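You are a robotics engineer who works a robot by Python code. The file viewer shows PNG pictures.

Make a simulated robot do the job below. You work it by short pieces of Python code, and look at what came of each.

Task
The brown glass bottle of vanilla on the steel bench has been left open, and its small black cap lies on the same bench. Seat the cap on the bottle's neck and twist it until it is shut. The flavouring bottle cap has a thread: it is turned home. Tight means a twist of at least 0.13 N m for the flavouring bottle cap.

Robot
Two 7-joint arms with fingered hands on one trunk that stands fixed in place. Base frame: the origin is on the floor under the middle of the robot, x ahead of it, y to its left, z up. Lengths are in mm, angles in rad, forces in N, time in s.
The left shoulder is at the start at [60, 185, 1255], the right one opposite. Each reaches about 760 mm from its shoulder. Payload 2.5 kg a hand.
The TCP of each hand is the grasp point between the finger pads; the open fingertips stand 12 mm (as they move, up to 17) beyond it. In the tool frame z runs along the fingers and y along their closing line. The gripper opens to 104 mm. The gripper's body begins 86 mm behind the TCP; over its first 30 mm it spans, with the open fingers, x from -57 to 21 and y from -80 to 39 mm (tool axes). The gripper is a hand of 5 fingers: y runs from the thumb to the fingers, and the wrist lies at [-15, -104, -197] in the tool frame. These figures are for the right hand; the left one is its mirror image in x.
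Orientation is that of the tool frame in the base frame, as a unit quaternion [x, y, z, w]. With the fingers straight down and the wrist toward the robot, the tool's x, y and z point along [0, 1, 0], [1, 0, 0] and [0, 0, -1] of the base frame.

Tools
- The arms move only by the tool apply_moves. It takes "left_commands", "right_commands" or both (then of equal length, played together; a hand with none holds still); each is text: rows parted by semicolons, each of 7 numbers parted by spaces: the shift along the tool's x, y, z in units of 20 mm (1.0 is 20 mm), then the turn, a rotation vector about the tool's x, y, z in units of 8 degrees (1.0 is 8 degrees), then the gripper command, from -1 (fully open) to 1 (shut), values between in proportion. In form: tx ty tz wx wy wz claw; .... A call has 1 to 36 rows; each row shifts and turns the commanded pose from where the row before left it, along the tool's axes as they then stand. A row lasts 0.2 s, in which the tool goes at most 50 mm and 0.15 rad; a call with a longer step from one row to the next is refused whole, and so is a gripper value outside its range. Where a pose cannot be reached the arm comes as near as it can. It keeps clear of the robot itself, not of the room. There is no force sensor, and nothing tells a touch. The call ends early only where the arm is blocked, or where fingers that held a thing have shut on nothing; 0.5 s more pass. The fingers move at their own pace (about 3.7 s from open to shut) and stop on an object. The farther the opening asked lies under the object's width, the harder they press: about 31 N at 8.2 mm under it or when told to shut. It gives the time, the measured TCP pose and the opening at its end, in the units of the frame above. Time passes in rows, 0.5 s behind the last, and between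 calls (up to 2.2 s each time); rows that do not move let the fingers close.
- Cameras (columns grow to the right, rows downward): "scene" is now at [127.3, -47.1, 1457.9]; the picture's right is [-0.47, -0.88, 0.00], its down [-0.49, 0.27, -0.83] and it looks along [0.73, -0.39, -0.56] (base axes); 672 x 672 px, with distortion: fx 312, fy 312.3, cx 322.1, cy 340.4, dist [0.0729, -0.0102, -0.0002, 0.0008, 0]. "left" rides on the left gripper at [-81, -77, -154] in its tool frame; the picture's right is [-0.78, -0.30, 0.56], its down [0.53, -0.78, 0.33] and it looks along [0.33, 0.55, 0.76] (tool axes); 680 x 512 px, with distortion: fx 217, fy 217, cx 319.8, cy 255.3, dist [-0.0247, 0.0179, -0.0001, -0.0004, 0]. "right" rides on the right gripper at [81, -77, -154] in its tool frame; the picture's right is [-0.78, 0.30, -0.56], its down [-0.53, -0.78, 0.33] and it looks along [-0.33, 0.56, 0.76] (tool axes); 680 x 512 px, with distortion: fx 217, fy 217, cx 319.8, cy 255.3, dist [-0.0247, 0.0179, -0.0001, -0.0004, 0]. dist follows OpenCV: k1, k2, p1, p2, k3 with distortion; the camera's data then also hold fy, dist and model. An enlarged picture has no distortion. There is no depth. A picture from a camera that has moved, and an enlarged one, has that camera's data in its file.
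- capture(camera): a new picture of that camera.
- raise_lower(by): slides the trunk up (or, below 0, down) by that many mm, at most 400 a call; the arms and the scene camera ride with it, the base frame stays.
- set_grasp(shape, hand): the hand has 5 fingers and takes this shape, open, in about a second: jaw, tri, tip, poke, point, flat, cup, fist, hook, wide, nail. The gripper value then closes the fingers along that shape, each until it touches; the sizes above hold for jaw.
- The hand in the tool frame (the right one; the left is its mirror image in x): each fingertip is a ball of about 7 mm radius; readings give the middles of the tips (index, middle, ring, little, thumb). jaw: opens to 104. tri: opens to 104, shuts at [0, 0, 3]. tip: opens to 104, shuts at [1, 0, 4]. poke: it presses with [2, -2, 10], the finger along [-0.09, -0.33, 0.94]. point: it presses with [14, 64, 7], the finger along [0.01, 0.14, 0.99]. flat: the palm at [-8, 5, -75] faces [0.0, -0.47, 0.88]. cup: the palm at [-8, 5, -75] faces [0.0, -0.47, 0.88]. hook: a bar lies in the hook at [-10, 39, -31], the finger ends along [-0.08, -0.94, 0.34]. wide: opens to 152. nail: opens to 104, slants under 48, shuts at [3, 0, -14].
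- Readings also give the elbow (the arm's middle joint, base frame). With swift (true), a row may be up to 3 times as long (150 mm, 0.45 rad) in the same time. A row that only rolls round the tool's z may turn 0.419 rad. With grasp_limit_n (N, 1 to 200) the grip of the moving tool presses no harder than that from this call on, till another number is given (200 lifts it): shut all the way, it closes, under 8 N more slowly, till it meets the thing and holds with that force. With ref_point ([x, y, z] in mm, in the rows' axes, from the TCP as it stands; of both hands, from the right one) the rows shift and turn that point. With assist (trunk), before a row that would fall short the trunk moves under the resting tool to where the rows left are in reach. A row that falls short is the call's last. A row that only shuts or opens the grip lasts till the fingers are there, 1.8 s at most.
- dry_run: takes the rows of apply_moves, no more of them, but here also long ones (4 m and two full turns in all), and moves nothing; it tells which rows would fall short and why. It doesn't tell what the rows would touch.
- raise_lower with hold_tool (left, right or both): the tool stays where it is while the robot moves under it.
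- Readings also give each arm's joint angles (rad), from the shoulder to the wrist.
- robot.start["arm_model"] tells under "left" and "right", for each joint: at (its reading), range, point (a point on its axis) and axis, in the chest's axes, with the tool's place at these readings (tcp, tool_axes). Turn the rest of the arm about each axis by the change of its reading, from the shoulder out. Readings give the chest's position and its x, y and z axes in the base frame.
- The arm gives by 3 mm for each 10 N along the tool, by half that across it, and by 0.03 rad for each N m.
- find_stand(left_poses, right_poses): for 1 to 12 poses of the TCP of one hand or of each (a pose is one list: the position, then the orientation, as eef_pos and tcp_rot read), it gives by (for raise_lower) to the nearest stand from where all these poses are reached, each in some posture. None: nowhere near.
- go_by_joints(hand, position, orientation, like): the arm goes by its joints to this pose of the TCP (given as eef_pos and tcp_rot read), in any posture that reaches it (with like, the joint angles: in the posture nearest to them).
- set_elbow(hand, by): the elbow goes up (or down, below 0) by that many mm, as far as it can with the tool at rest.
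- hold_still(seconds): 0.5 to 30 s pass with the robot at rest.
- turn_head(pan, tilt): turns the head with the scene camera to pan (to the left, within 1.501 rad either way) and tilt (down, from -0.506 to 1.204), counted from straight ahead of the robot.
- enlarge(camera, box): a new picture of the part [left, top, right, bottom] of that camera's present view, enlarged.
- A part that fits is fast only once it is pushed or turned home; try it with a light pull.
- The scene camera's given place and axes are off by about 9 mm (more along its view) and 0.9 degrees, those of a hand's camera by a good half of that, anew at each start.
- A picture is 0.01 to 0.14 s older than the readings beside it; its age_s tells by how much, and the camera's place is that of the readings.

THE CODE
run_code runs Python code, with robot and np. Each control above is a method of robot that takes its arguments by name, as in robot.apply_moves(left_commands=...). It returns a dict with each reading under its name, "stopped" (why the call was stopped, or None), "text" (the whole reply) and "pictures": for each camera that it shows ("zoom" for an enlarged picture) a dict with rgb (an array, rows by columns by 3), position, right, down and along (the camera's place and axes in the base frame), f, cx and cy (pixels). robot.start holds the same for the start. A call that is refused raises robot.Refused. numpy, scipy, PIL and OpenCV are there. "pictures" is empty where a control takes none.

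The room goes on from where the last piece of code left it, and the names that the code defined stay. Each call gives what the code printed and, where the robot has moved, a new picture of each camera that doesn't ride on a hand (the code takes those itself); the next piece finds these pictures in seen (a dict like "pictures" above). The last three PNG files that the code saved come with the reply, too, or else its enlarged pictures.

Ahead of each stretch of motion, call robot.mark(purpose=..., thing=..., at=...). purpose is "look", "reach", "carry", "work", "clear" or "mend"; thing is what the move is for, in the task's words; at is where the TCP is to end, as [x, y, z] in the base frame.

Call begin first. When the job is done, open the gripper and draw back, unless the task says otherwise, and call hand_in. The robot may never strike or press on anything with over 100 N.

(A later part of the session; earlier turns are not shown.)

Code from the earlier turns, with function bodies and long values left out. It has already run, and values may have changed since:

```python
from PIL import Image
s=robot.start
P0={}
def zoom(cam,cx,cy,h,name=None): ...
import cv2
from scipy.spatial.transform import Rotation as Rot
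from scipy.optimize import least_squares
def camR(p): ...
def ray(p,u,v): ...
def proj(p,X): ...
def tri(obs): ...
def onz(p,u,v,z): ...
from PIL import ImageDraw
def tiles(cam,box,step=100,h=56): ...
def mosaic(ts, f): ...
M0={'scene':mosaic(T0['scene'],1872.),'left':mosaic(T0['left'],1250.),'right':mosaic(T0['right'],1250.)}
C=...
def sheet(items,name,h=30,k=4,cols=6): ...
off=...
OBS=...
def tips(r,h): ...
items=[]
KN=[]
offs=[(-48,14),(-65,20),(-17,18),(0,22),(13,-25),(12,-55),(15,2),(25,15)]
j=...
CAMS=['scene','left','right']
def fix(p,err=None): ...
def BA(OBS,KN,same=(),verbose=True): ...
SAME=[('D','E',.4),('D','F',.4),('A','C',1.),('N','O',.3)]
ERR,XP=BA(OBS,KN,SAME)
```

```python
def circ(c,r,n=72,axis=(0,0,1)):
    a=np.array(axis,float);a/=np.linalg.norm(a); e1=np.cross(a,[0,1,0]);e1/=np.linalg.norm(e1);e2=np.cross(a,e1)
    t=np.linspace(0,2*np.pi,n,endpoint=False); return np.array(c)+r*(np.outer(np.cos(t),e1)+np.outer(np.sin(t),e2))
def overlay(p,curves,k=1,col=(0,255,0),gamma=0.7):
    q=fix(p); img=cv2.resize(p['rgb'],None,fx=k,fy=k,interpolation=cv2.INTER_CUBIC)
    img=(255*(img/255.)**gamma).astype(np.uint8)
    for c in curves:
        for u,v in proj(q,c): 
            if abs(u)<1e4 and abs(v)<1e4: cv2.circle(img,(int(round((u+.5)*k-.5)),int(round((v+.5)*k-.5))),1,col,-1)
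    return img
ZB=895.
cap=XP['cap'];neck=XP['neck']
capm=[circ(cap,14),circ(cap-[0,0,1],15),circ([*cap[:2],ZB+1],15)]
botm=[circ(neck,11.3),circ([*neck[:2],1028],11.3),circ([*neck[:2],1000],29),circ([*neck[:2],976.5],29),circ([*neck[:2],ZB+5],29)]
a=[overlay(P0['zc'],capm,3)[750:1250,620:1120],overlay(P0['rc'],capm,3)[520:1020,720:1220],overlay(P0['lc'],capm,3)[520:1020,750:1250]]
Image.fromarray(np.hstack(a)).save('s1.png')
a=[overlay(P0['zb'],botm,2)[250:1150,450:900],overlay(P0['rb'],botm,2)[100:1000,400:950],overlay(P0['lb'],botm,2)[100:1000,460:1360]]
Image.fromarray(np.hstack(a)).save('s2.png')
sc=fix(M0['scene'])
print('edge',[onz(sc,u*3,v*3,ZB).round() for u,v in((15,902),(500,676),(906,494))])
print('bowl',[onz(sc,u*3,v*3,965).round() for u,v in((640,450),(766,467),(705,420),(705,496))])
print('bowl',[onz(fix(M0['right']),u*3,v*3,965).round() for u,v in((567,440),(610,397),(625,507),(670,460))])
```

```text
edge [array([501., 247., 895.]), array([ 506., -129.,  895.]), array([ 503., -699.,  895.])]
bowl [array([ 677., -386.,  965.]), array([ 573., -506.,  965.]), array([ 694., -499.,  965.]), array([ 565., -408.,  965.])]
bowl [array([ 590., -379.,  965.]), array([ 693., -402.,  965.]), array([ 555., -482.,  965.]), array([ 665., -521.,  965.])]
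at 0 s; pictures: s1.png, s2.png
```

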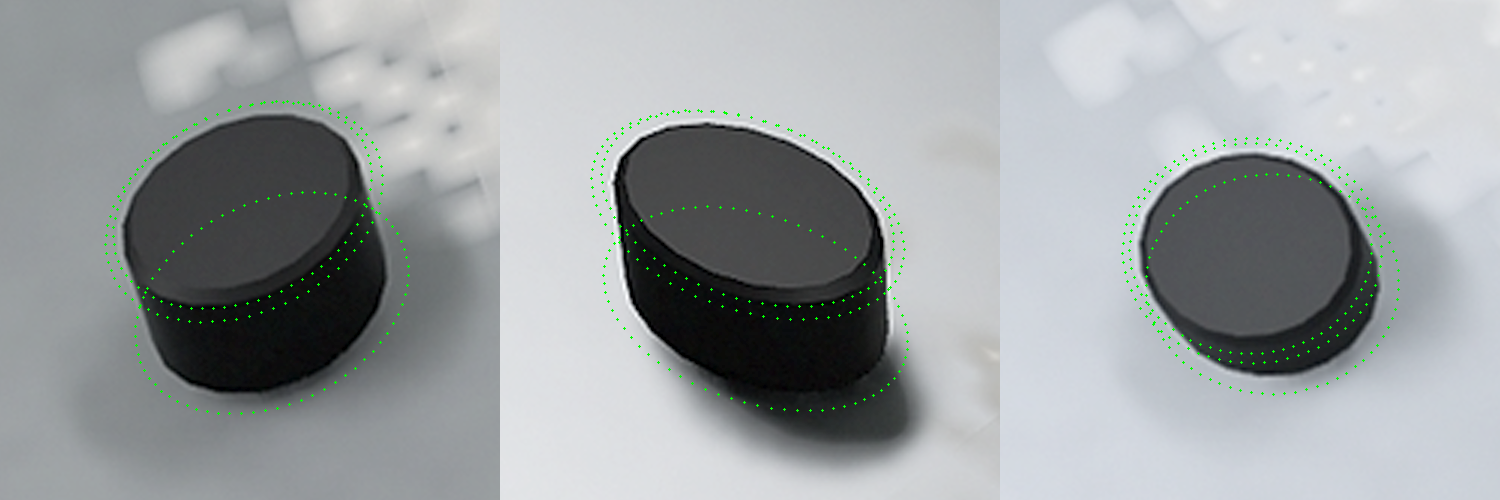

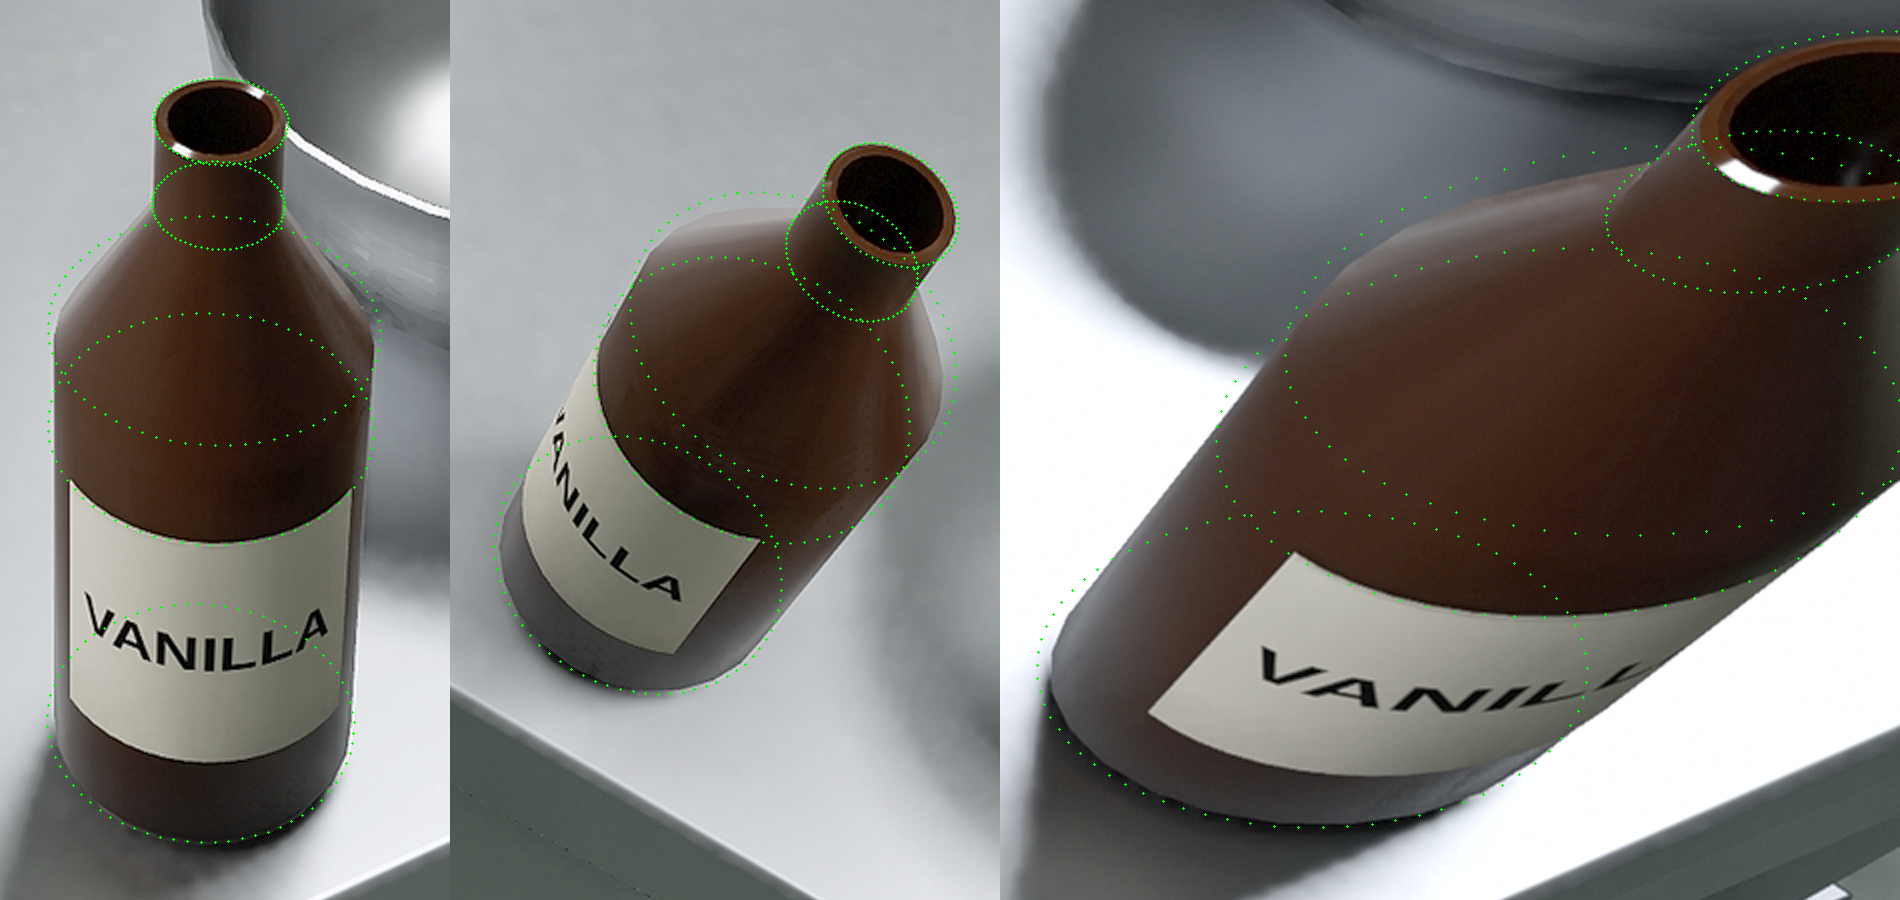

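```python
AM=s['arm_model']
def fk(h,q,cz,full=False):
    m=AM[h]; R=np.eye(3); t=np.zeros(3); pts=[]
    for i in range(7):
        a=np.array(m['axis'][i]);a/=np.linalg.norm(a); p=np.array(m['point'][i])
        pts.append(R@p+t+[0,0,cz])
        Ri=Rot.from_rotvec(a*(q[i]-m['at'][i])).as_matrix()
        t=R@(p-Ri@p)+t; R=R@Ri
    P=R@np.array(m['tcp'])+t+[0,0,cz]; Rt=R@np.array(m['tool_axes']).T
    return (P,Rt,np.array(pts)) if full else (P,Rt)
def ik(h,P,R,cz,q0,w=0.3,margin=0.03):
    lo,hi=np.array(AM[h]['range']).T; lo=lo+margin;hi=hi-margin; q0=np.clip(q0,lo+1e-4,hi-1e-4)
    def res(q):
        p,r=fk(h,q,cz); return np.r_[p-P,200*Rot.from_matrix(r@R.T).as_rotvec(),w*(q-q0)]
    so=least_squares(res,q0,bounds=(lo,hi),max_nfev=60)
    return so.x,np.linalg.norm(so.fun[:6])
RD=np.array([[0,1,0],[1,0,0],[0,0,-1.]]).T
def Rz(d): return Rot.from_euler('z',d,degrees=True).as_matrix()
def Rdown(yaw): return Rz(yaw)@RD
def Rside(yaw,pitch=0):  # left hand, thumb up; z heading yaw, pitched down
    R=np.array([[0,0,-1],[0,1,0],[1,0,0.]]).T
    return Rz(yaw)@Rot.from_euler('y',pitch,degrees=True).as_matrix()@R
qL=np.array(s['left_joint angles']);qR=np.array(s['right_joint angles'])
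for h,q in(('left',qL),('right',qR)):
    P,R,pts=fk(h,q,1255,True); print(P.round(1),R.T@(pts[5]-P))
    print([round(np.linalg.norm(np.subtract(*fk(h,np.r_[q[:3],e,q[4:]],1255,True)[2][[5,1]])),1) for e in(0.035,0.2,0.4,0.6,0.8,2.5)])
for cz in (1255,1200,1150,1100,1050):
    for pitch in (0,15,30):
        out=[]
        for yaw in (-75,-60,-45):
            R=Rside(yaw,pitch); P=np.array([546.6,-311,965]); W=P+R@[15,-104,-197]
            out.append(round(np.linalg.norm(W-[60,185,cz])))
        print(cz,pitch,out)
for cz in (1255,1200,1150,1100):
    rng=[]
    for sg in(1,-1):
        q=qR.copy(); last=None
        for yaw in np.arange(-15,-15+sg*200,sg*5):
            q,e=ik('right',np.array([546.6,-311,1043]),Rdown(yaw),cz,q)
            if e>1: break
            last=(yaw,q.round(2))
        rng.append(last)
    print(cz,rng)
```

```text
[ 529.6   41.  1261.1] [  15.02281004 -104.44589135 -197.21360159]
[np.float64(530.6), np.float64(531.3), np.float64(527.4), np.float64(518.2), np.float64(503.8), np.float64(205.3)]
[ 362.7 -390.5 1225. ] [ -15.01974049 -104.38027092 -197.3089393 ]
[np.float64(530.7), np.float64(531.4), np.float64(527.5), np.float64(518.2), np.float64(503.8), np.float64(205.3)]
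1255 0 [562, 569, 594]
1255 15 [538, 546, 572]
1255 30 [530, 540, 567]
1200 0 [534, 542, 568]
1200 15 [514, 523, 550]
1200 30 [511, 521, 549]
1150 0 [513, 521, 548]
1150 15 [497, 506, 534]
1150 30 [499, 509, 538]
1100 0 [495, 504, 532]
1100 15 [485, 494, 522]
1100 30 [491, 502, 531]
1050 0 [483, 491, 520]
1050 15 [477, 486, 515]
1050 30 [489, 500, 528]
1255 [(np.int64(75), array([ 1.36,  0.57, -0.59,  0.4 ,  1.35, -1.71, -1.54])), (np.int64(-120), array([ 1.51,  0.26, -1.43,  0.42,  0.9 , -1.96,  2.14]))]
1200 [(np.int64(75), array([ 1.49,  0.55, -0.53,  0.35,  1.25, -1.81, -1.5 ])), (np.int64(-120), array([ 1.69,  0.23, -1.8 ,  0.38,  1.25, -1.98,  2.11]))]
1150 [(np.int64(70), array([ 1.56,  0.56, -0.51,  0.43,  1.24, -1.85, -1.34])), (np.int64(-115), array([ 1.84,  0.25, -2.03,  0.45,  1.46, -1.98,  2.03]))]
1100 [(np.int64(65), array([ 1.69,  0.54, -0.5 ,  0.37,  1.16, -1.88, -1.25])), (np.int64(-110), array([ 1.95,  0.2 , -2.18,  0.39,  1.56, -1.98,  1.86]))]
at 0 s; pictures: none, as the robot has not moved
```

```python
def pose(P,R): return [float(x) for x in P]+[float(x) for x in Rot.from_matrix(R).as_quat()]
r=robot.find_stand(left_poses=[pose([545,-307,972],Rside(-70))],right_poses=[pose([611,-50,913],Rdown(35))]+[pose([546.6,-311,1048],Rdown(y)) for y in(65,20,-30,-70,-105)]+[pose([546.6,-311,1085],Rdown(65))])
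print(r['text'])
```

```text
by: None
at 0 s; pictures: scene
```

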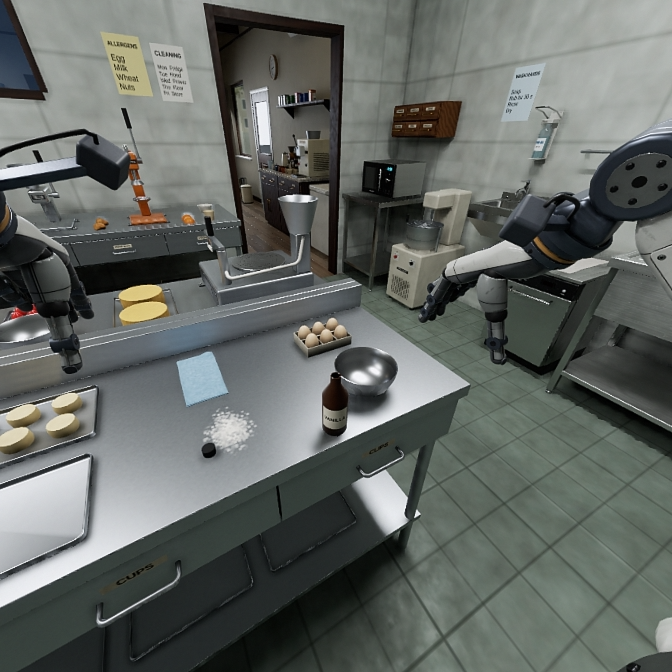

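```python
print(robot.find_stand(left_poses=[pose([545,-307,972],Rside(-70))])['by'])
print(robot.find_stand(right_poses=[pose([611,-50,913],Rdown(35))]+[pose([546.6,-311,1048],Rdown(y)) for y in(65,20,-30,-70,-105)])['by'])
rng=np.random.default_rng(0)
def bestik(h,P,R,cz,n=6):
    lo,hi=np.array(AM[h]['range']).T
    return min((ik(h,np.array(P,float),R,cz,rng.uniform(lo,hi)*0.6,w=0.05) for _ in range(n)),key=lambda a:a[1])
for cz in(1150,1050,980):
    for yaw in(-100,-85,-70):
        q,e=bestik('left',[546,-311,972],Rside(yaw),cz); print(cz,yaw,round(e,1),q.round(2))
```

```text
-200.0
None
1150 -100 9.8 [ 1.14 -0.37 -1.57  0.38  0.48  0.4   2.31]
1150 -85 0.0 [ 0.92 -0.36 -1.13  0.65 -1.88 -0.16 -2.14]
1150 -70 2.7 [ 1.03 -0.37 -1.57  0.76  2.35  0.64  0.37]
1050 -100 0.0 [ 1.39 -0.25 -1.66  0.68  0.74  0.22  2.31]
1050 -85 0.0 [ 0.9  -0.37 -0.81  0.98  0.16 -0.27  1.84]
1050 -70 0.0 [ 0.97 -0.37 -1.1   1.03 -0.56 -0.62  2.78]
980 -100 0.0 [ 1.6  -0.22 -1.76  0.78 -2.15 -0.16 -0.83]
980 -85 0.0 [ 1.04 -0.37 -0.8   1.05  0.22 -0.44  1.88]
980 -70 0.0 [ 1.13 -0.37 -1.08  1.1  -0.31 -0.74  2.63]
at 0 s; pictures: scene
```

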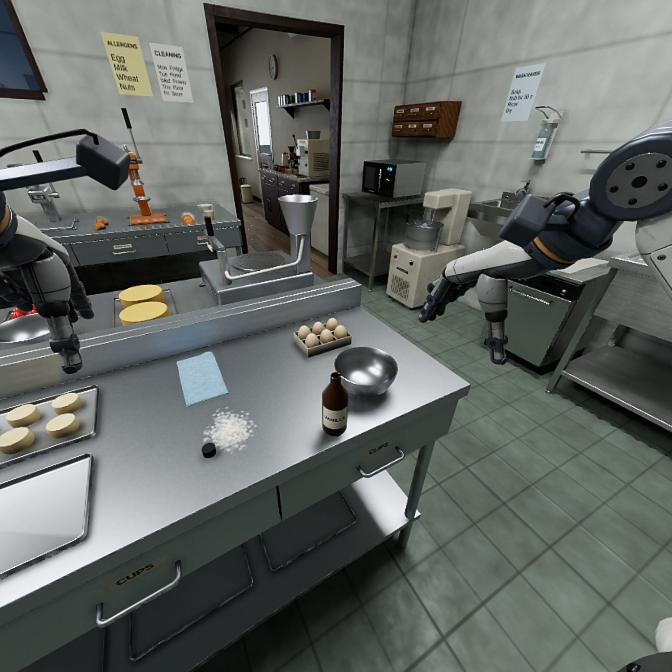

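```python
for yaw in(-80,-90,-100):
    for pitch in(0,12):
        print('L',yaw,pitch,robot.find_stand(left_poses=[pose([546,-307,972],Rside(yaw,pitch))])['by'])
print('cap',[robot.find_stand(right_poses=[pose([611,-50,913],Rdown(y))])['by'] for y in(10,35)])
for y in(65,55,45,20,-30,-70,-85,-95,-105):
    print('R',y,robot.find_stand(right_poses=[pose([546.6,-311,1048],Rdown(y))])['by'],robot.find_stand(left_poses=[pose([546,-307,972],Rside(-88))],right_poses=[pose([546.6,-311,1048],Rdown(y))])['by'])
```

```text
L -80 0 -300.0
L -80 12 -200.0
L -90 0 -300.0
L -90 12 -200.0
L -100 0 -300.0
L -100 12 -300.0
cap [-100.0, -100.0]
R 65 None None
R 55 0.0 None
R 45 0.0 None
R 20 0.0 -200.0
R -30 0.0 -200.0
R -70 0.0 -200.0
R -85 0.0 -200.0
R -95 0.0 None
R -105 0.0 None
at 0 s; pictures: scene
```

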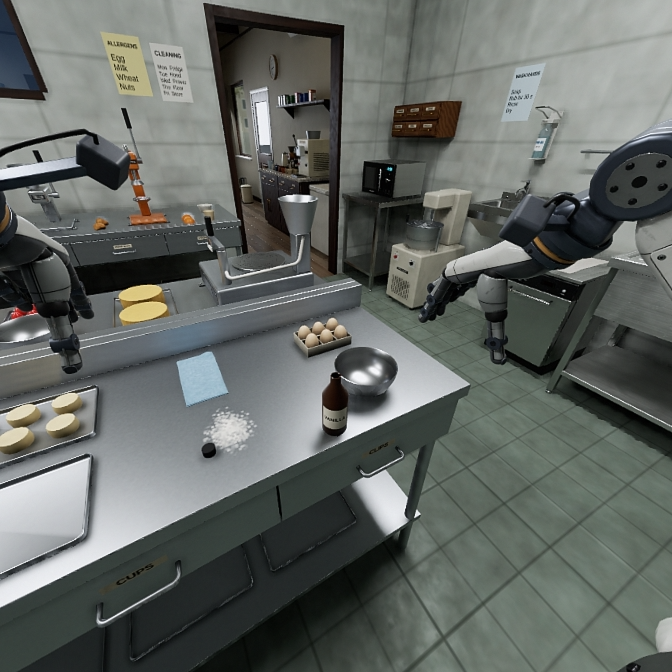

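```python
from scipy.interpolate import CubicSpline, PchipInterpolator
from scipy.spatial.transform import Slerp
def meas(r,h): return np.array(r[h+'_eef_pos'],float),Rot.from_quat(r[h+'_tcp_rot']).as_matrix()
def gw(w): return float(np.clip(1-2*w/104,-1,1))
def rows(start,seq):
    P,R=start; out=[]
    for P2,R2,g in seq:
        t=R.T@(P2-P)/20; w=np.degrees(Rot.from_matrix(R.T@R2).as_rotvec())/8
        out.append(' '.join(f'{x:.5f}' for x in(*t,*w,g))); P,R=P2,R2
    return '; '.join(out)
def path(start,wps,n,g0,g1=None,ease=True,gspan=(0,0.7)):
    """smooth path through waypoints [(P,R)], n rows"""
    g1=g0 if g1 is None else g1
    Ps=np.array([start[0]]+[np.array(w[0],float) for w in wps]); Rs=Rot.from_matrix([start[1]]+[w[1] for w in wps])
    d=np.linalg.norm(np.diff(Ps,axis=0),axis=1); a=(Rs[:-1].inv()*Rs[1:]).magnitude()
    L=np.r_[0,np.cumsum(np.hypot(d,250*a)+1e-6)]; L/=L[-1]
    cs=PchipInterpolator(L,Ps); sl=Slerp(L,Rs); out=[]
    for i in range(1,n+1):
        t=i/n; u=t
        if ease:
            k=0.25; vm=1/(1-k)
            u=vm*t*t/(2*k) if t<k else (1-vm*(1-t)**2/(2*k) if t>1-k else vm*(t-k/2))
        u=min(u,1.); f=np.clip((t-gspan[0])/(gspan[1]-gspan[0]),0,1)
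        out.append((cs(u),sl(u).as_matrix(),g0+(g1-g0)*f))
    return out
def steps(start,seq):
    Ps=np.array([start[0]]+[q[0] for q in seq]); Rs=Rot.from_matrix([start[1]]+[q[1] for q in seq])
    return np.linalg.norm(np.diff(Ps,axis=0),axis=1).max().round(1),(Rs[:-1].inv()*Rs[1:]).magnitude().max().round(3)
CMD={h:meas(s,h) for h in('left','right')}
for dz in(130,160,190):
    up=np.array([0,0,dz])
    for yaw in(-75,-88):
        seq=path(CMD['left'],[(np.array([520,110,1000])+up,Rside(-70)),(np.array([546,-307,972])+up,Rside(yaw))],30,-1)
        r=robot.dry_run(left_commands=rows(CMD['left'],seq)); print(dz,yaw,r['text'])
```

```text
130 -75 left hand would fall short: row 29, 30 (row 29: the arm would meet the robot's body; short by 12.0 mm and 0.0 rad; another posture of the arm reaches the last pose; with assist the robot looks for a place from which the rows are in reach)
left fingertips at the last pose, as now bent (base frame): [[604.0, -295.0, 1108.0], [605.0, -295.0, 1091.0], [605.0, -291.0, 1074.0], [598.0, -274.0, 1059.0], [491.0, -324.0, 1102.0]]
130 -88 left hand would fall short: row 29 (row 29: the arm would meet the robot's body; short by 10.0 mm and 0.0 rad; the last pose is in reach with the trunk moved by -50.0 mm; with assist the robot looks for a place from which the rows are in reach)
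left fingertips at the last pose, as now bent (base frame): [[605.0, -308.0, 1108.0], [606.0, -309.0, 1091.0], [607.0, -305.0, 1074.0], [603.0, -286.0, 1059.0], [488.0, -311.0, 1102.0]]
160 -75 every row is in reach
left fingertips at the last pose, as now bent (base frame): [[604.0, -295.0, 1138.0], [605.0, -296.0, 1121.0], [605.0, -291.0, 1104.0], [597.0, -274.0, 1089.0], [491.0, -324.0, 1132.0]]
160 -88 every row is in reach
left fingertips at the last pose, as now bent (base frame): [[606.0, -308.0, 1138.0], [607.0, -309.0, 1121.0], [607.0, -305.0, 1104.0], [604.0, -286.0, 1089.0], [489.0, -311.0, 1132.0]]
190 -75 every row is in reach
left fingertips at the last pose, as now bent (base frame): [[604.0, -295.0, 1168.0], [605.0, -296.0, 1151.0], [605.0, -291.0, 1134.0], [597.0, -274.0, 1119.0], [491.0, -324.0, 1162.0]]
190 -88 every row is in reach
left fingertips at the last pose, as now bent (base frame): [[605.0, -308.0, 1168.0], [606.0, -309.0, 1151.0], [607.0, -305.0, 1134.0], [604.0, -286.0, 1119.0], [488.0, -311.0, 1162.0]]
at 0 s; pictures: scene
```

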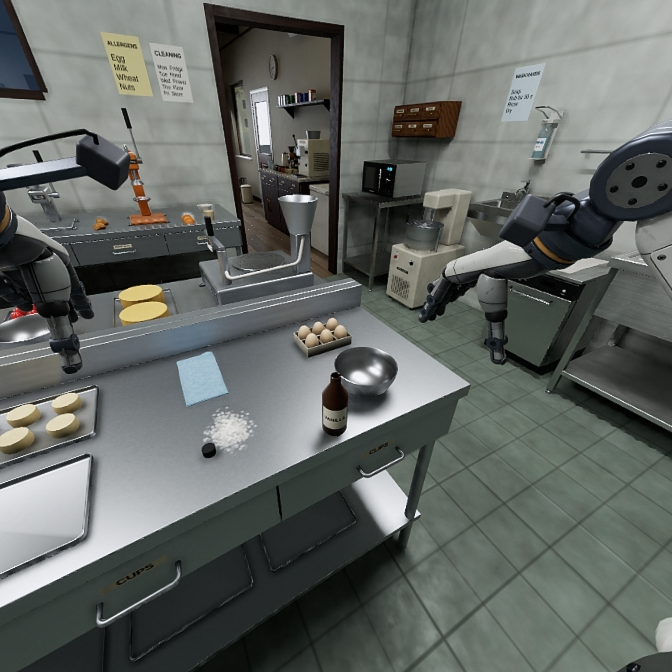

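```python
NK=np.array([546.6,-311,1046.5])
for dz in(165,185):
    up=np.array([0,0,dz])
    sR=path(CMD['right'],[(np.array([470,-150,1040])+up,Rdown(15)),(np.array([611,-50,913])+up,Rdown(25))],6,-1,ease=False)
    sL=path(CMD['left'],[(np.array([520,130,1000])+up,Rside(-70))],6,-1,ease=False)
    sR+=path(sR[-1][:2],[(NK+up+[0,0,35],Rdown(45))],6,-1,ease=False)
    sL+=path(sL[-1][:2],[(np.array([525,-180,972])+up,Rside(-82))],6,-1,ease=False)
    sR+=path(sR[-1][:2],[(NK+up,Rdown(45))],4,-1,ease=False)
    sL+=path(sL[-1][:2],[(np.array([546,-307,972])+up,Rside(-82))],4,-1,ease=False)
    ys=np.arange(35,-126,-10)
    sR+=[(NK+up,Rdown(y),-1) for y in ys]; sL+=[sL[-1]]*len(ys)
    r=robot.dry_run(left_commands=rows(CMD['left'],sL),right_commands=rows(CMD['right'],sR)); print(dz,r['text'])
print({i+17:int(y) for i,y in enumerate(ys)}); print([k for k in r])
```

```text
165 right hand would fall short: row 32, 33 (row 32: joint 6 at its end (1 is at the shoulder); short by 1.0 mm and 0.07 rad; no clear posture reaches the last pose from here; it does with the tool turned by [0.087, -0.524, 0.0] rad about the base axes; with assist the robot looks for a place from which the rows are in reach)
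left fingertips at the last pose, as now bent (base frame): [[605.0, -302.0, 1143.0], [606.0, -303.0, 1126.0], [607.0, -299.0, 1109.0], [601.0, -280.0, 1094.0], [489.0, -317.0, 1137.0]]
right fingertips at the last pose, as now bent (base frame): [[518.0, -362.0, 1209.0], [503.0, -353.0, 1208.0], [490.0, -344.0, 1212.0], [478.0, -334.0, 1231.0], [580.0, -263.0, 1211.0]]
185 right hand would fall short: row 32, 33 (row 32: joint 6 at its end (1 is at the shoulder); short by 3.0 mm and 0.122 rad; no clear posture reaches the last pose from here; it does with the tool turned by [0.087, -0.524, 0.0] rad about the base axes; with assist the robot looks for a place from which the rows are in reach)
left fingertips at the last pose, as now bent (base frame): [[605.0, -302.0, 1163.0], [606.0, -303.0, 1146.0], [607.0, -299.0, 1129.0], [601.0, -280.0, 1114.0], [489.0, -317.0, 1157.0]]
right fingertips at the last pose, as now bent (base frame): [[518.0, -362.0, 1229.0], [504.0, -353.0, 1228.0], [490.0, -344.0, 1232.0], [478.0, -334.0, 1251.0], [580.0, -263.0, 1231.0]]
{17: 35, 18: 25, 19: 15, 20: 5, 21: -5, 22: -15, 23: -25, 24: -35, 25: -45, 26: -55, 27: -65, 28: -75, 29: -85, 30: -95, 31: -105, 32: -115, 33: -125}
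['stopped', 'text', 'right hand would fall short', 'left fingertips at the last pose, as now bent (base frame)', 'right fingertips at the last pose, as now bent (base frame)', 'pictures']
at 0 s; pictures: scene
```

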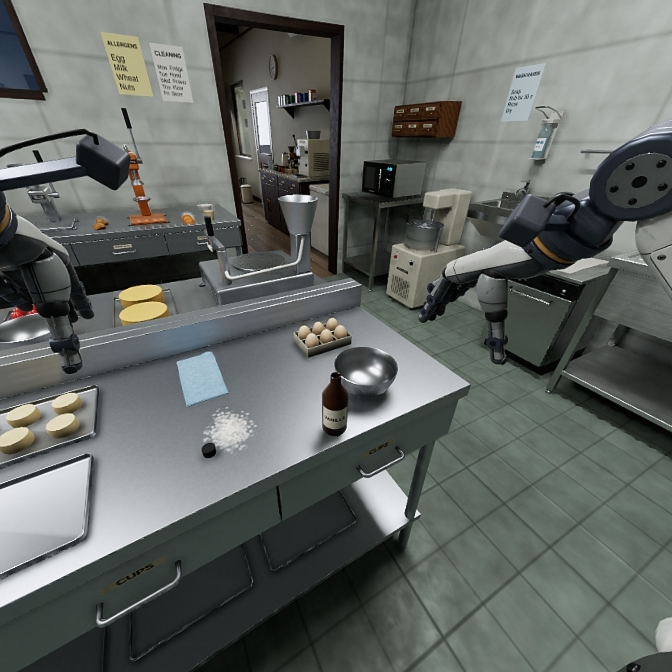

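```python
robot.mark(purpose='reach',thing='black cap',at=[611,-50,913])
r1=robot.raise_lower(by=-170)
r=robot.set_grasp(shape='tri',hand='right')
print(r['text'])
```

```text
clock: 3.5
left_eef_pos: [530.0, 41.1, 1091.0]
left_tcp_rot: [0.706, 0.708, -0.001, 0.0]
left_gripper_width: 103.5
left_shape: jaw
left_fingertips: [[-6.1, 58.2, 3.0], [11.2, 59.3, 3.8], [27.6, 59.7, 0.1], [42.7, 56.7, -18.9], [-0.5, -59.3, 1.8]]
left_joint angles: [1.562, 0.119, -0.688, 1.353, 0.665, -2.009, 0.709]
left_elbow: [329.1, 204.2, 1093.8]
right_eef_pos: [362.7, -389.7, 1055.3]
right_tcp_rot: [0.708, 0.707, -0.001, 0.0]
right_gripper_width: 102.2
right_shape: tri
right_fingertips: [[8.4, 58.0, 3.2], [-8.9, 58.9, 3.6], [-25.5, -7.3, -49.9], [-36.8, -9.5, -55.1], [-0.1, -59.9, 1.9]]
right_joint angles: [0.283, 1.449, 0.51, 1.895, 1.508, -1.744, 0.267]
right_elbow: [83.3, -453.7, 1063.3]
trunk travel left (down, up): [-480.0, 460.0]
chest position: [-0.6, 1.0, 1082.6]
chest axes: [[1.0, 0.0, 0.0], [0.0, 1.0, 0.0], [0.0, 0.0, 1.0]]
head pan, tilt: [-0.496, 0.595]
at 4 s; pictures: scene
```

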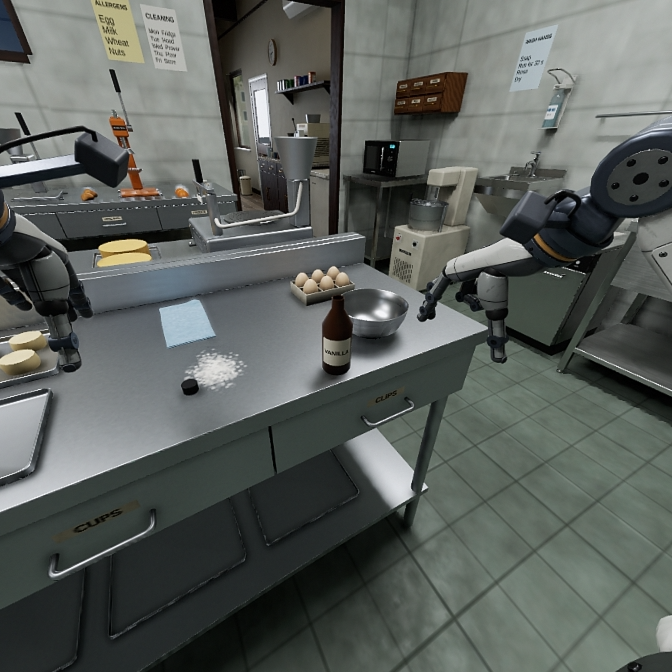

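```python
def cam_now(c):
    p=robot.capture(camera=c)['pictures'][c]; p['cam']=c; return p
def zoom_at(p,X,h=None):
    c=p['cam']; h=h or (56 if c=='scene' else 44)
    if (np.array(X)-p['position'])@p['along']<10: return None
    u,v=proj(fix(p),X)[0]; H,W=p['rgb'].shape[:2]
    if not(0<u<W and 0<v<H): return None
    z=zoom(c,u,v,h); z['cam']=c; return z
def survey(names,cams=CAMS):
    out=[];full={}
    for c in cams:
        p=cam_now(c); full[c]=p
        for n in names:
            z=zoom_at(p,XP[n])
            if z is None: continue
            u,v=proj(fix(z),XP[n])[0]; H,W=z['rgb'].shape[:2]
            if 0<u<W and 0<v<H: out.append((n,z,u,v))
    return out,full
S1,F1=survey(['A','B','D','E','N','O','K','cap','neck'])
sheet([(f"{i} {n} {z['cam']}",z['rgb'],u,v) for i,(n,z,u,v) in enumerate(S1) if n not in('cap','neck')],'s1',h=25)
sheet([(f"{i} {n} {z['cam']}",(255*(z['rgb']/255)**.6).astype(np.uint8),u,v) for i,(n,z,u,v) in enumerate(S1) if n in('cap','neck')],'s2',h=75,cols=3)
```

```text
at 4 s; pictures: s1.png, s2.png
```

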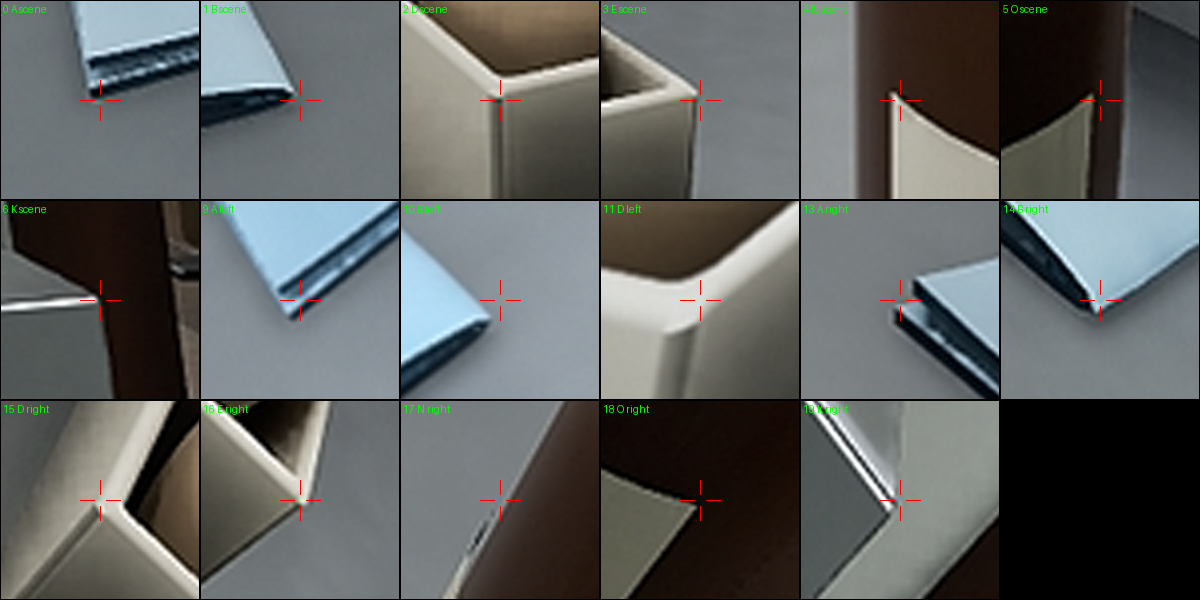

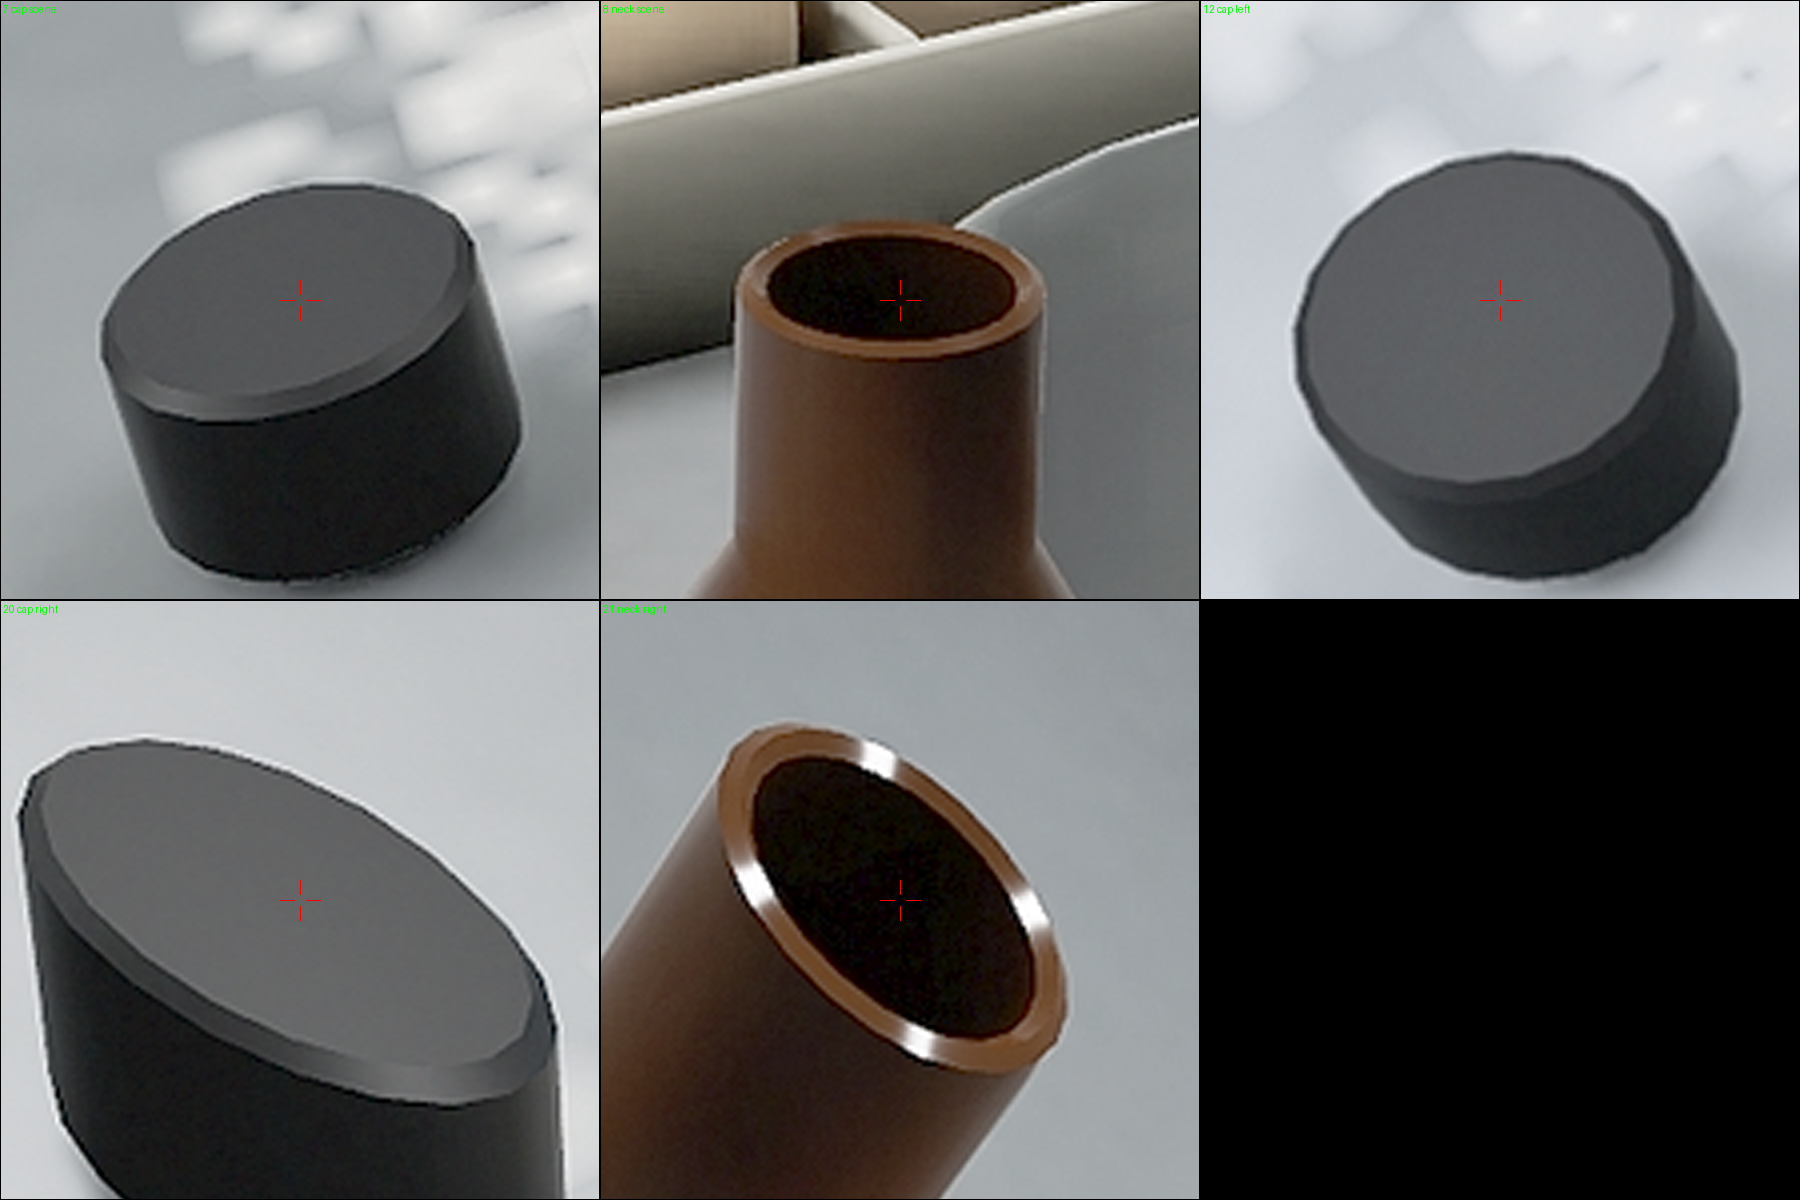

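```python
o1={0:(-10,-3),1:(-5,-6),2:(-3,-4),3:(-2,-7),4:(-9,-9),5:(-7,-8),6:(-2,0),7:(-13,-10),8:(-9,-13),9:(-9,18),10:(-8,21),11:(-20,28),12:(-10,19),13:(-5,17),14:(0,12),15:(-3,8),16:(3,5),18:(-3,7),19:(-5,8),20:(-12,3),21:(-7,-3)}
for i,o in o1.items():
    n,z,u,v=S1[i]; OBS.append((n,z,u+o[0]/4,v+o[1]/4,1.5))
ERR,XP=BA(OBS,KN,SAME)
last=r
CMD={h:meas(last,h) for h in('left','right')}
capP=XP['cap']
hover=np.array([capP[0],capP[1],capP[2]+40])
sR=path(CMD['right'],[((425,-215,1050),Rdown(10)),((565,-75,995),Rdown(22)),(hover,Rdown(25))],17,-1,gw(46))
sL=path(CMD['left'],[((522,125,1000),Rside(-72))],17,-1)
print(steps(CMD['right'],sR),steps(CMD['left'],sL))
print(robot.dry_run(left_commands=rows(CMD['left'],sL),right_commands=rows(CMD['right'],sR))['text'])
```

```text
scene [5.6 1.  8.1] [ 0.67 -0.04 -0.03] sd [1.2 1.  0.9] [0.09 0.12 0.08]
left [-2.   2.3 -7.7] [-0.2  -0.15  0.18] sd [0.8 0.8 1.1] [0.12 0.08 0.12]
right [-1.  -0.7 -0. ] [ 0.09 -0.43  0.21] sd [0.8 0.8 1.1] [0.11 0.08 0.11]
A [771.7 -27.2 895.6] [1.5 0.9 1.2]
B [ 772.2 -127.7  896.1] [1.4 0.9 1.1]
C [972.9 -29.3 895.6] [2.1 1.3 1.4]
D [ 810.9 -374.4  926.8] [1.5 1.1 1.1]
E [ 811.1 -526.8  926.8] [1.8 1.3 1.1]
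F [ 915.  -374.4  926.8] [1.8 1.3 1.1]
I [1016.5 -698.6  984.8] [6.2 4.1 3.4]
J [ 2764.3 -2613.1  1181.6] [85.7 81.7  8.8]
K [2639.6 -700.4  887.6] [16.2  6.2  4.7]
L [2757.9  116.3  762.8] [146.5  10.4  40. ]
M [ 2445.9 -2140.1   454.5] [76.6 67.3 33.1]
N [ 546.2 -282.1  976.8] [1.1 0.8 1. ]
O [ 521.3 -324.3  976.8] [1.1 0.7 1. ]
P [2931.2   32.4  867.7] [245.9   8.8  52.9]
cap [610.3 -49.1 913.9] [1.2 0.7 1.1]
neck [ 546.1 -310.2 1047.2] [1.2 0.7 1. ]
res [-0.9  0.1 -0.2  0.8  0.7  0.7 -0.  -0.  -0.2 -0.2 -0.1  0.9 -0.5 -0.4
  0.5  0.6  0.4  0.  -0.4 -0.2 -0.4  0.2 -0.4  0.9  0.2  0.  -0.2 -0.9
 -0.3  0.5  0.4 -1.  -0.2  1.1  0.6  0.3 -0.1 -0.2 -0.1  0.2  0.5 -0.5
 -0.6 -0.2  0.   0.   0.4 -0.2 -0.2  0.   0.2 -0.1  0.   0.3  0.2 -0.2
  0.3 -1.5 -0.4  0.7 -0.2 -0.6  0.1  0.7  0.  -0.  -0.   0.  -0.9 -0.7
 -0.4  0.6  0.1  0.9 -0.3 -0.9 -0.4  0.1  0.2  0.9 -0.1  1.2  0.1  0.8
  0.   1.   1.   0.4  0.3  0.5  0.3  1.2  0.3  1.2  0.3  0.5  0.8 -0.7
  0.1 -1.   0.2 -1.   0.2 -0.7  0.5 -1.4 -0.3 -0.8 -0.2 -0.6 -1.3 -0.6
 -0.3 -0.7  0.1 -0.5  0.6 -0.6  0.1 -0.  -0.1 -0.1 -0.3 -0.2  1.1 -0.4
 -0.5 -0.4  0.3  1.2  0.1  0.  -0.   0.4 -0.4 -0.6  1.1  0.2  1.   1.2
 -0.1 -0.1 -0.7  0.8 -1.7 -0.6 -0.5  0.6 -0.4 -0.3 -0.   0.3 -1.4  0.7
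 -0.2 -0.2  0.1  0.1]
(np.float64(37.9), np.float64(0.036)) (np.float64(9.7), np.float64(0.125))
right hand would fall short: row 13, 14, 15, 16 (row 13: joint 1, 2 at its end (1 is at the shoulder); short by 10.0 mm and 0.017 rad; another posture of the arm reaches the last pose; with assist the robot looks for a place from which the rows are in reach)
left fingertips at the last pose, as now bent (base frame): [[578.0, 140.0, 1006.0], [579.0, 139.0, 989.0], [579.0, 144.0, 972.0], [571.0, 161.0, 957.0], [467.0, 105.0, 1000.0]]
right fingertips at the last pose, as now bent (base frame): [[659.0, -18.0, 951.0], [667.0, -33.0, 950.0], [614.0, -75.0, 1004.0], [618.0, -87.0, 1009.0], [556.0, -75.0, 952.0]]
at 4 s; pictures: scene
```

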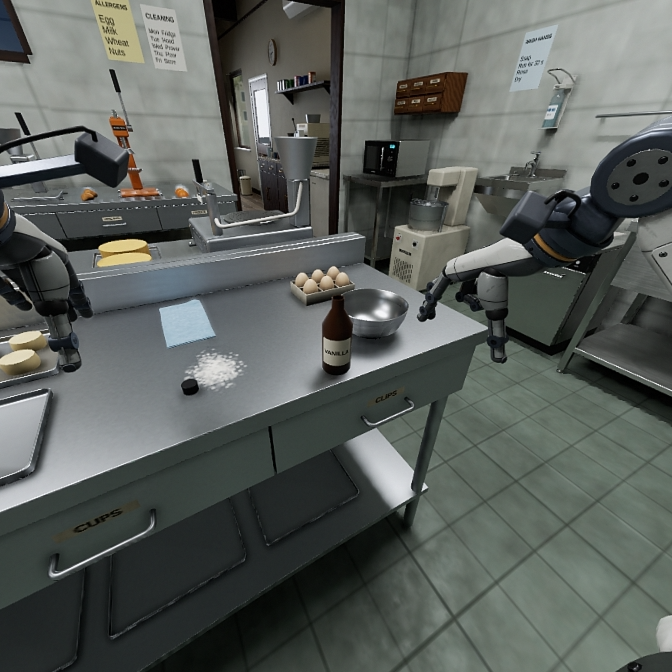

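```python
def clear_bottle(seq):
    m=1e9
    for P,R,g in seq:
        for t in([8,66,8],[-9,66,8],[0,-66,8],[-58,45,-50]):
            X=P+R@t; d=np.hypot(np.hypot(*(X[:2]-XP['neck'][:2])),max(0,X[2]-1047)); m=min(m,d)
    return round(m)
cands={}
for nm,w in dict(a=[((445,-245,1062),Rdown(8)),((570,-85,1003),Rdown(20))],b=[((465,-245,1068),Rdown(10)),((572,-92,1008),Rdown(21))]).items():
    sR=path(CMD['right'],w+[(hover,Rdown(25))],17,-1,gw(46)); cands[nm]=sR
    ext=path(sR[-1][:2],[(hover-[0,0,42],Rdown(25))],3,gw(46))
    print(nm,clear_bottle(sR),robot.dry_run(left_commands=rows(CMD['left'],sL+[sL[-1]]*3),right_commands=rows(CMD['right'],sR+ext))['text'].split('\n')[0])
```

```text
a 64 right hand would fall short: row 13, 14, 15, 16, 20 (row 13: joint 1, 2 at its end (1 is at the shoulder); short by 16.0 mm and 0.017 rad; another posture of the arm reaches the last pose; with assist the robot looks for a place from which the rows are in reach)
b 51 right hand would fall short: row 13, 14, 15, 16, 20 (row 13: joint 1, 2 at its end (1 is at the shoulder); short by 17.0 mm and 0.017 rad; another posture of the arm reaches the last pose; with assist the robot looks for a place from which the rows are in reach)
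at 4 s; pictures: scene
```

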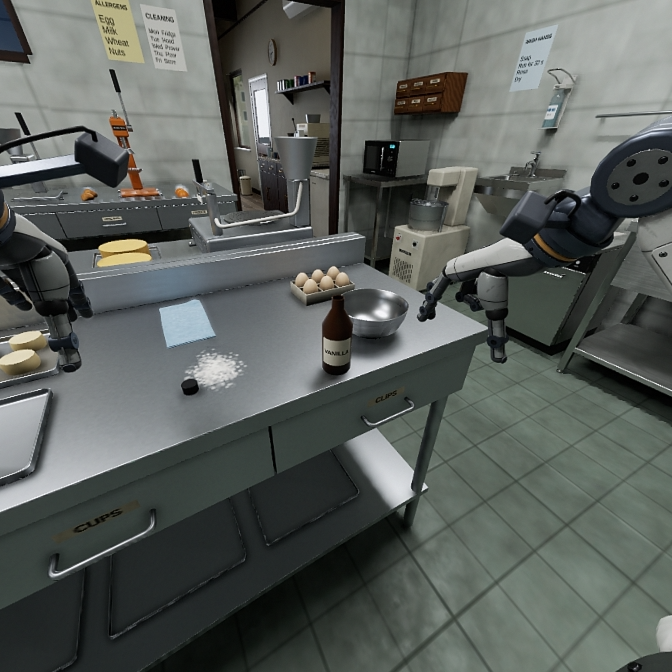

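```python
def simq(h,q,seq,cz=1085):
    out=[]
    for P,R,g in seq:
        q,e=ik(h,P,R,cz,q,margin=0.0); out.append(np.r_[q,e])
    return np.array(out)
qR=np.array(last['right_joint angles'])
print(simq('right',qR,cands['a'])[::2].round(2))
for nm,w,yw in [('c',[((425,-255,1000),Rdown(8)),((560,-90,965),Rdown(20))],25),('d',[((425,-300,990),Rdown(5)),((470,-190,970),Rdown(12)),((560,-85,960),Rdown(20))],25),('e',[((425,-255,1000),Rdown(0)),((560,-90,965),Rdown(5))],10)]:
    sR=path(CMD['right'],w+[(hover,Rdown(yw))],17,-1,gw(46)); cands[nm]=sR
    ext=path(sR[-1][:2],[(hover-[0,0,42],Rdown(yw))],3,gw(46))
    print(nm,clear_bottle(sR),robot.dry_run(left_commands=rows(CMD['left'],sL+[sL[-1]]*3),right_commands=rows(CMD['right'],sR+ext))['text'].split('\n')[0])
    print(simq('right',qR,sR)[::4].round(2))
```

```text
[[ 0.28  1.46  0.5   1.91  1.52 -1.73  0.28  0.  ]
 [ 0.19  1.64  0.44  1.93  1.64 -1.52  0.36  0.  ]
 [-0.08  1.93  0.51  1.94  1.79 -1.23  0.46  0.  ]
 [-0.31  2.17  0.63  1.87  1.88 -1.05  0.53  0.  ]
 [-0.51  2.38  0.72  1.75  1.94 -0.91  0.54  0.  ]
 [-0.72  2.57  0.83  1.57  1.95 -0.84  0.53  0.  ]
 [-1.15  2.57  1.32  1.42  1.6  -1.    0.54  9.97]
 [-1.15  2.57  1.17  1.45  1.61 -0.75  0.53 36.18]
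 [-1.15  2.57  1.12  1.47  1.61 -0.67  0.53 45.7 ]]
c 61 right hand would fall short: row 14, 15, 16, 17, 19 (row 14: joint 1, 2 at its end (1 is at the shoulder); short by 27.0 mm and 0.035 rad; another posture of the arm reaches the last pose; with assist the robot looks for a place from which the rows are in reach)
[[ 2.80e-01  1.44e+00  5.00e-01  1.91e+00  1.50e+00 -1.74e+00  2.80e-01
   0.00e+00]
 [ 2.00e-02  1.75e+00  3.90e-01  2.07e+00  1.63e+00 -1.26e+00  5.10e-01
   0.00e+00]
 [-5.30e-01  2.28e+00  6.20e-01  1.96e+00  1.70e+00 -7.90e-01  7.20e-01
   0.00e+00]
 [-1.15e+00  2.57e+00  1.21e+00  1.48e+00  1.59e+00 -9.30e-01  6.00e-01
   0.00e+00]
 [-1.15e+00  2.57e+00  1.12e+00  1.47e+00  1.61e+00 -6.70e-01  5.30e-01
   4.57e+01]]
d 52 right hand would fall short: row 14, 15, 16, 17, 19 (row 14: joint 1, 2 at its end (1 is at the shoulder); short by 27.0 mm and 0.035 rad; another posture of the arm reaches the last pose; with assist the robot looks for a place from which the rows are in reach)
[[ 2.80e-01  1.44e+00  5.00e-01  1.91e+00  1.50e+00 -1.73e+00  2.80e-01
   0.00e+00]
 [-4.00e-02  1.75e+00  3.50e-01  2.02e+00  1.59e+00 -1.18e+00  4.70e-01
   0.00e+00]
 [-5.50e-01  2.27e+00  5.90e-01  1.99e+00  1.64e+00 -7.60e-01  7.70e-01
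   0.00e+00]
 [-1.14e+00  2.57e+00  1.19e+00  1.50e+00  1.57e+00 -9.10e-01  6.30e-01
   0.00e+00]
 [-1.15e+00  2.57e+00  1.12e+00  1.47e+00  1.61e+00 -6.70e-01  5.30e-01
   4.57e+01]]
e 62 right hand would fall short: row 13, 14, 15, 16, 18, 20 (row 13: joint 1, 2 at its end (1 is at the shoulder); short by 12.0 mm and 0.0 rad; another posture of the arm reaches the last pose; with assist the robot looks for a place from which the rows are in reach)
[[ 0.28  1.44  0.5   1.92  1.5  -1.74  0.29  0.  ]
 [-0.    1.78  0.4   2.1   1.59 -1.27  0.63  0.  ]
 [-0.53  2.33  0.63  1.99  1.59 -0.86  1.02  0.  ]
 [-1.15  2.57  1.24  1.56  1.39 -1.04  0.99  8.69]
 [-1.15  2.57  1.15  1.53  1.4  -0.78  0.93 51.13]]
at 4 s; pictures: scene
```

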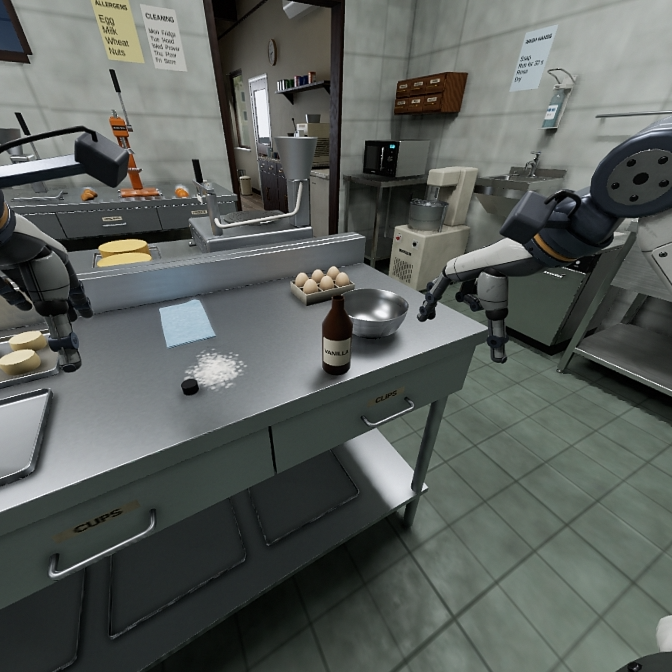

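```python
np.set_printoptions(suppress=True,linewidth=160)
def jac(h,q,cz):
    P,R=fk(h,q,cz); J=[]
    for i in range(7):
        q2=q.copy();q2[i]+=1e-5; P2,R2=fk(h,q2,cz); J.append(np.r_[P2-P,Rot.from_matrix(R2@R.T).as_rotvec()]/1e-5)
    return np.array(J).T
J=jac('right',qR,1085); print((np.linalg.pinv(J)*[100,100,100,.3,.3,.3]).round(2))
qh,e=ik('right',hover,Rdown(25),1085,np.array([1.4,0.2,-0.6,0.9,0.8,-1.5,0.])); print(qh.round(2),e)
for t in np.linspace(0,1,11):
    P,R=fk('right',qR+(qh-qR)*t,1085); print(round(t,1),P.round(),R[:,2].round(2),clear_bottle([(P,R,0)]))
```

```text
[[-0.08 -0.    0.1   0.03 -0.05  0.02]
 [ 0.53  0.14  0.53 -0.12  0.49 -0.03]
 [-0.54 -0.13 -0.19  0.06 -0.35 -0.  ]
 [-0.29  0.32 -0.24 -0.18 -0.25 -0.11]
 [ 0.25  0.15  0.41  0.12  0.36  0.14]
 [ 0.74  0.14  0.23 -0.04  0.23  0.03]
 [ 0.01  0.4   0.04 -0.02  0.03 -0.34]]
[ 1.29  0.17 -0.65  1.1   0.74 -1.49  0.11] 0.00031889967249685674
0.0 [ 363. -391. 1057.] [-0.  0. -1.] 138
0.1 [ 388. -397. 1031.] [ 0.02  0.11 -0.99] 122
0.2 [ 416. -392. 1004.] [ 0.02  0.21 -0.98] 99
0.3 [ 448. -375.  977.] [ 0.01  0.28 -0.96] 66
0.4 [ 480. -346.  954.] [-0.01  0.33 -0.94] 26
0.5 [ 512. -307.  937.] [-0.04  0.35 -0.94] 32
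0.6 [ 542. -260.  927.] [-0.07  0.34 -0.94] 52
0.7 [ 567. -208.  924.] [-0.09  0.29 -0.95] 90
0.8 [ 587. -153.  928.] [-0.09  0.22 -0.97] 143
0.9 [ 601. -100.  938.] [-0.06  0.12 -0.99] 188
1.0 [610. -49. 954.] [-0. -0. -1.] 233
at 4 s; pictures: none, as the robot has not moved
```

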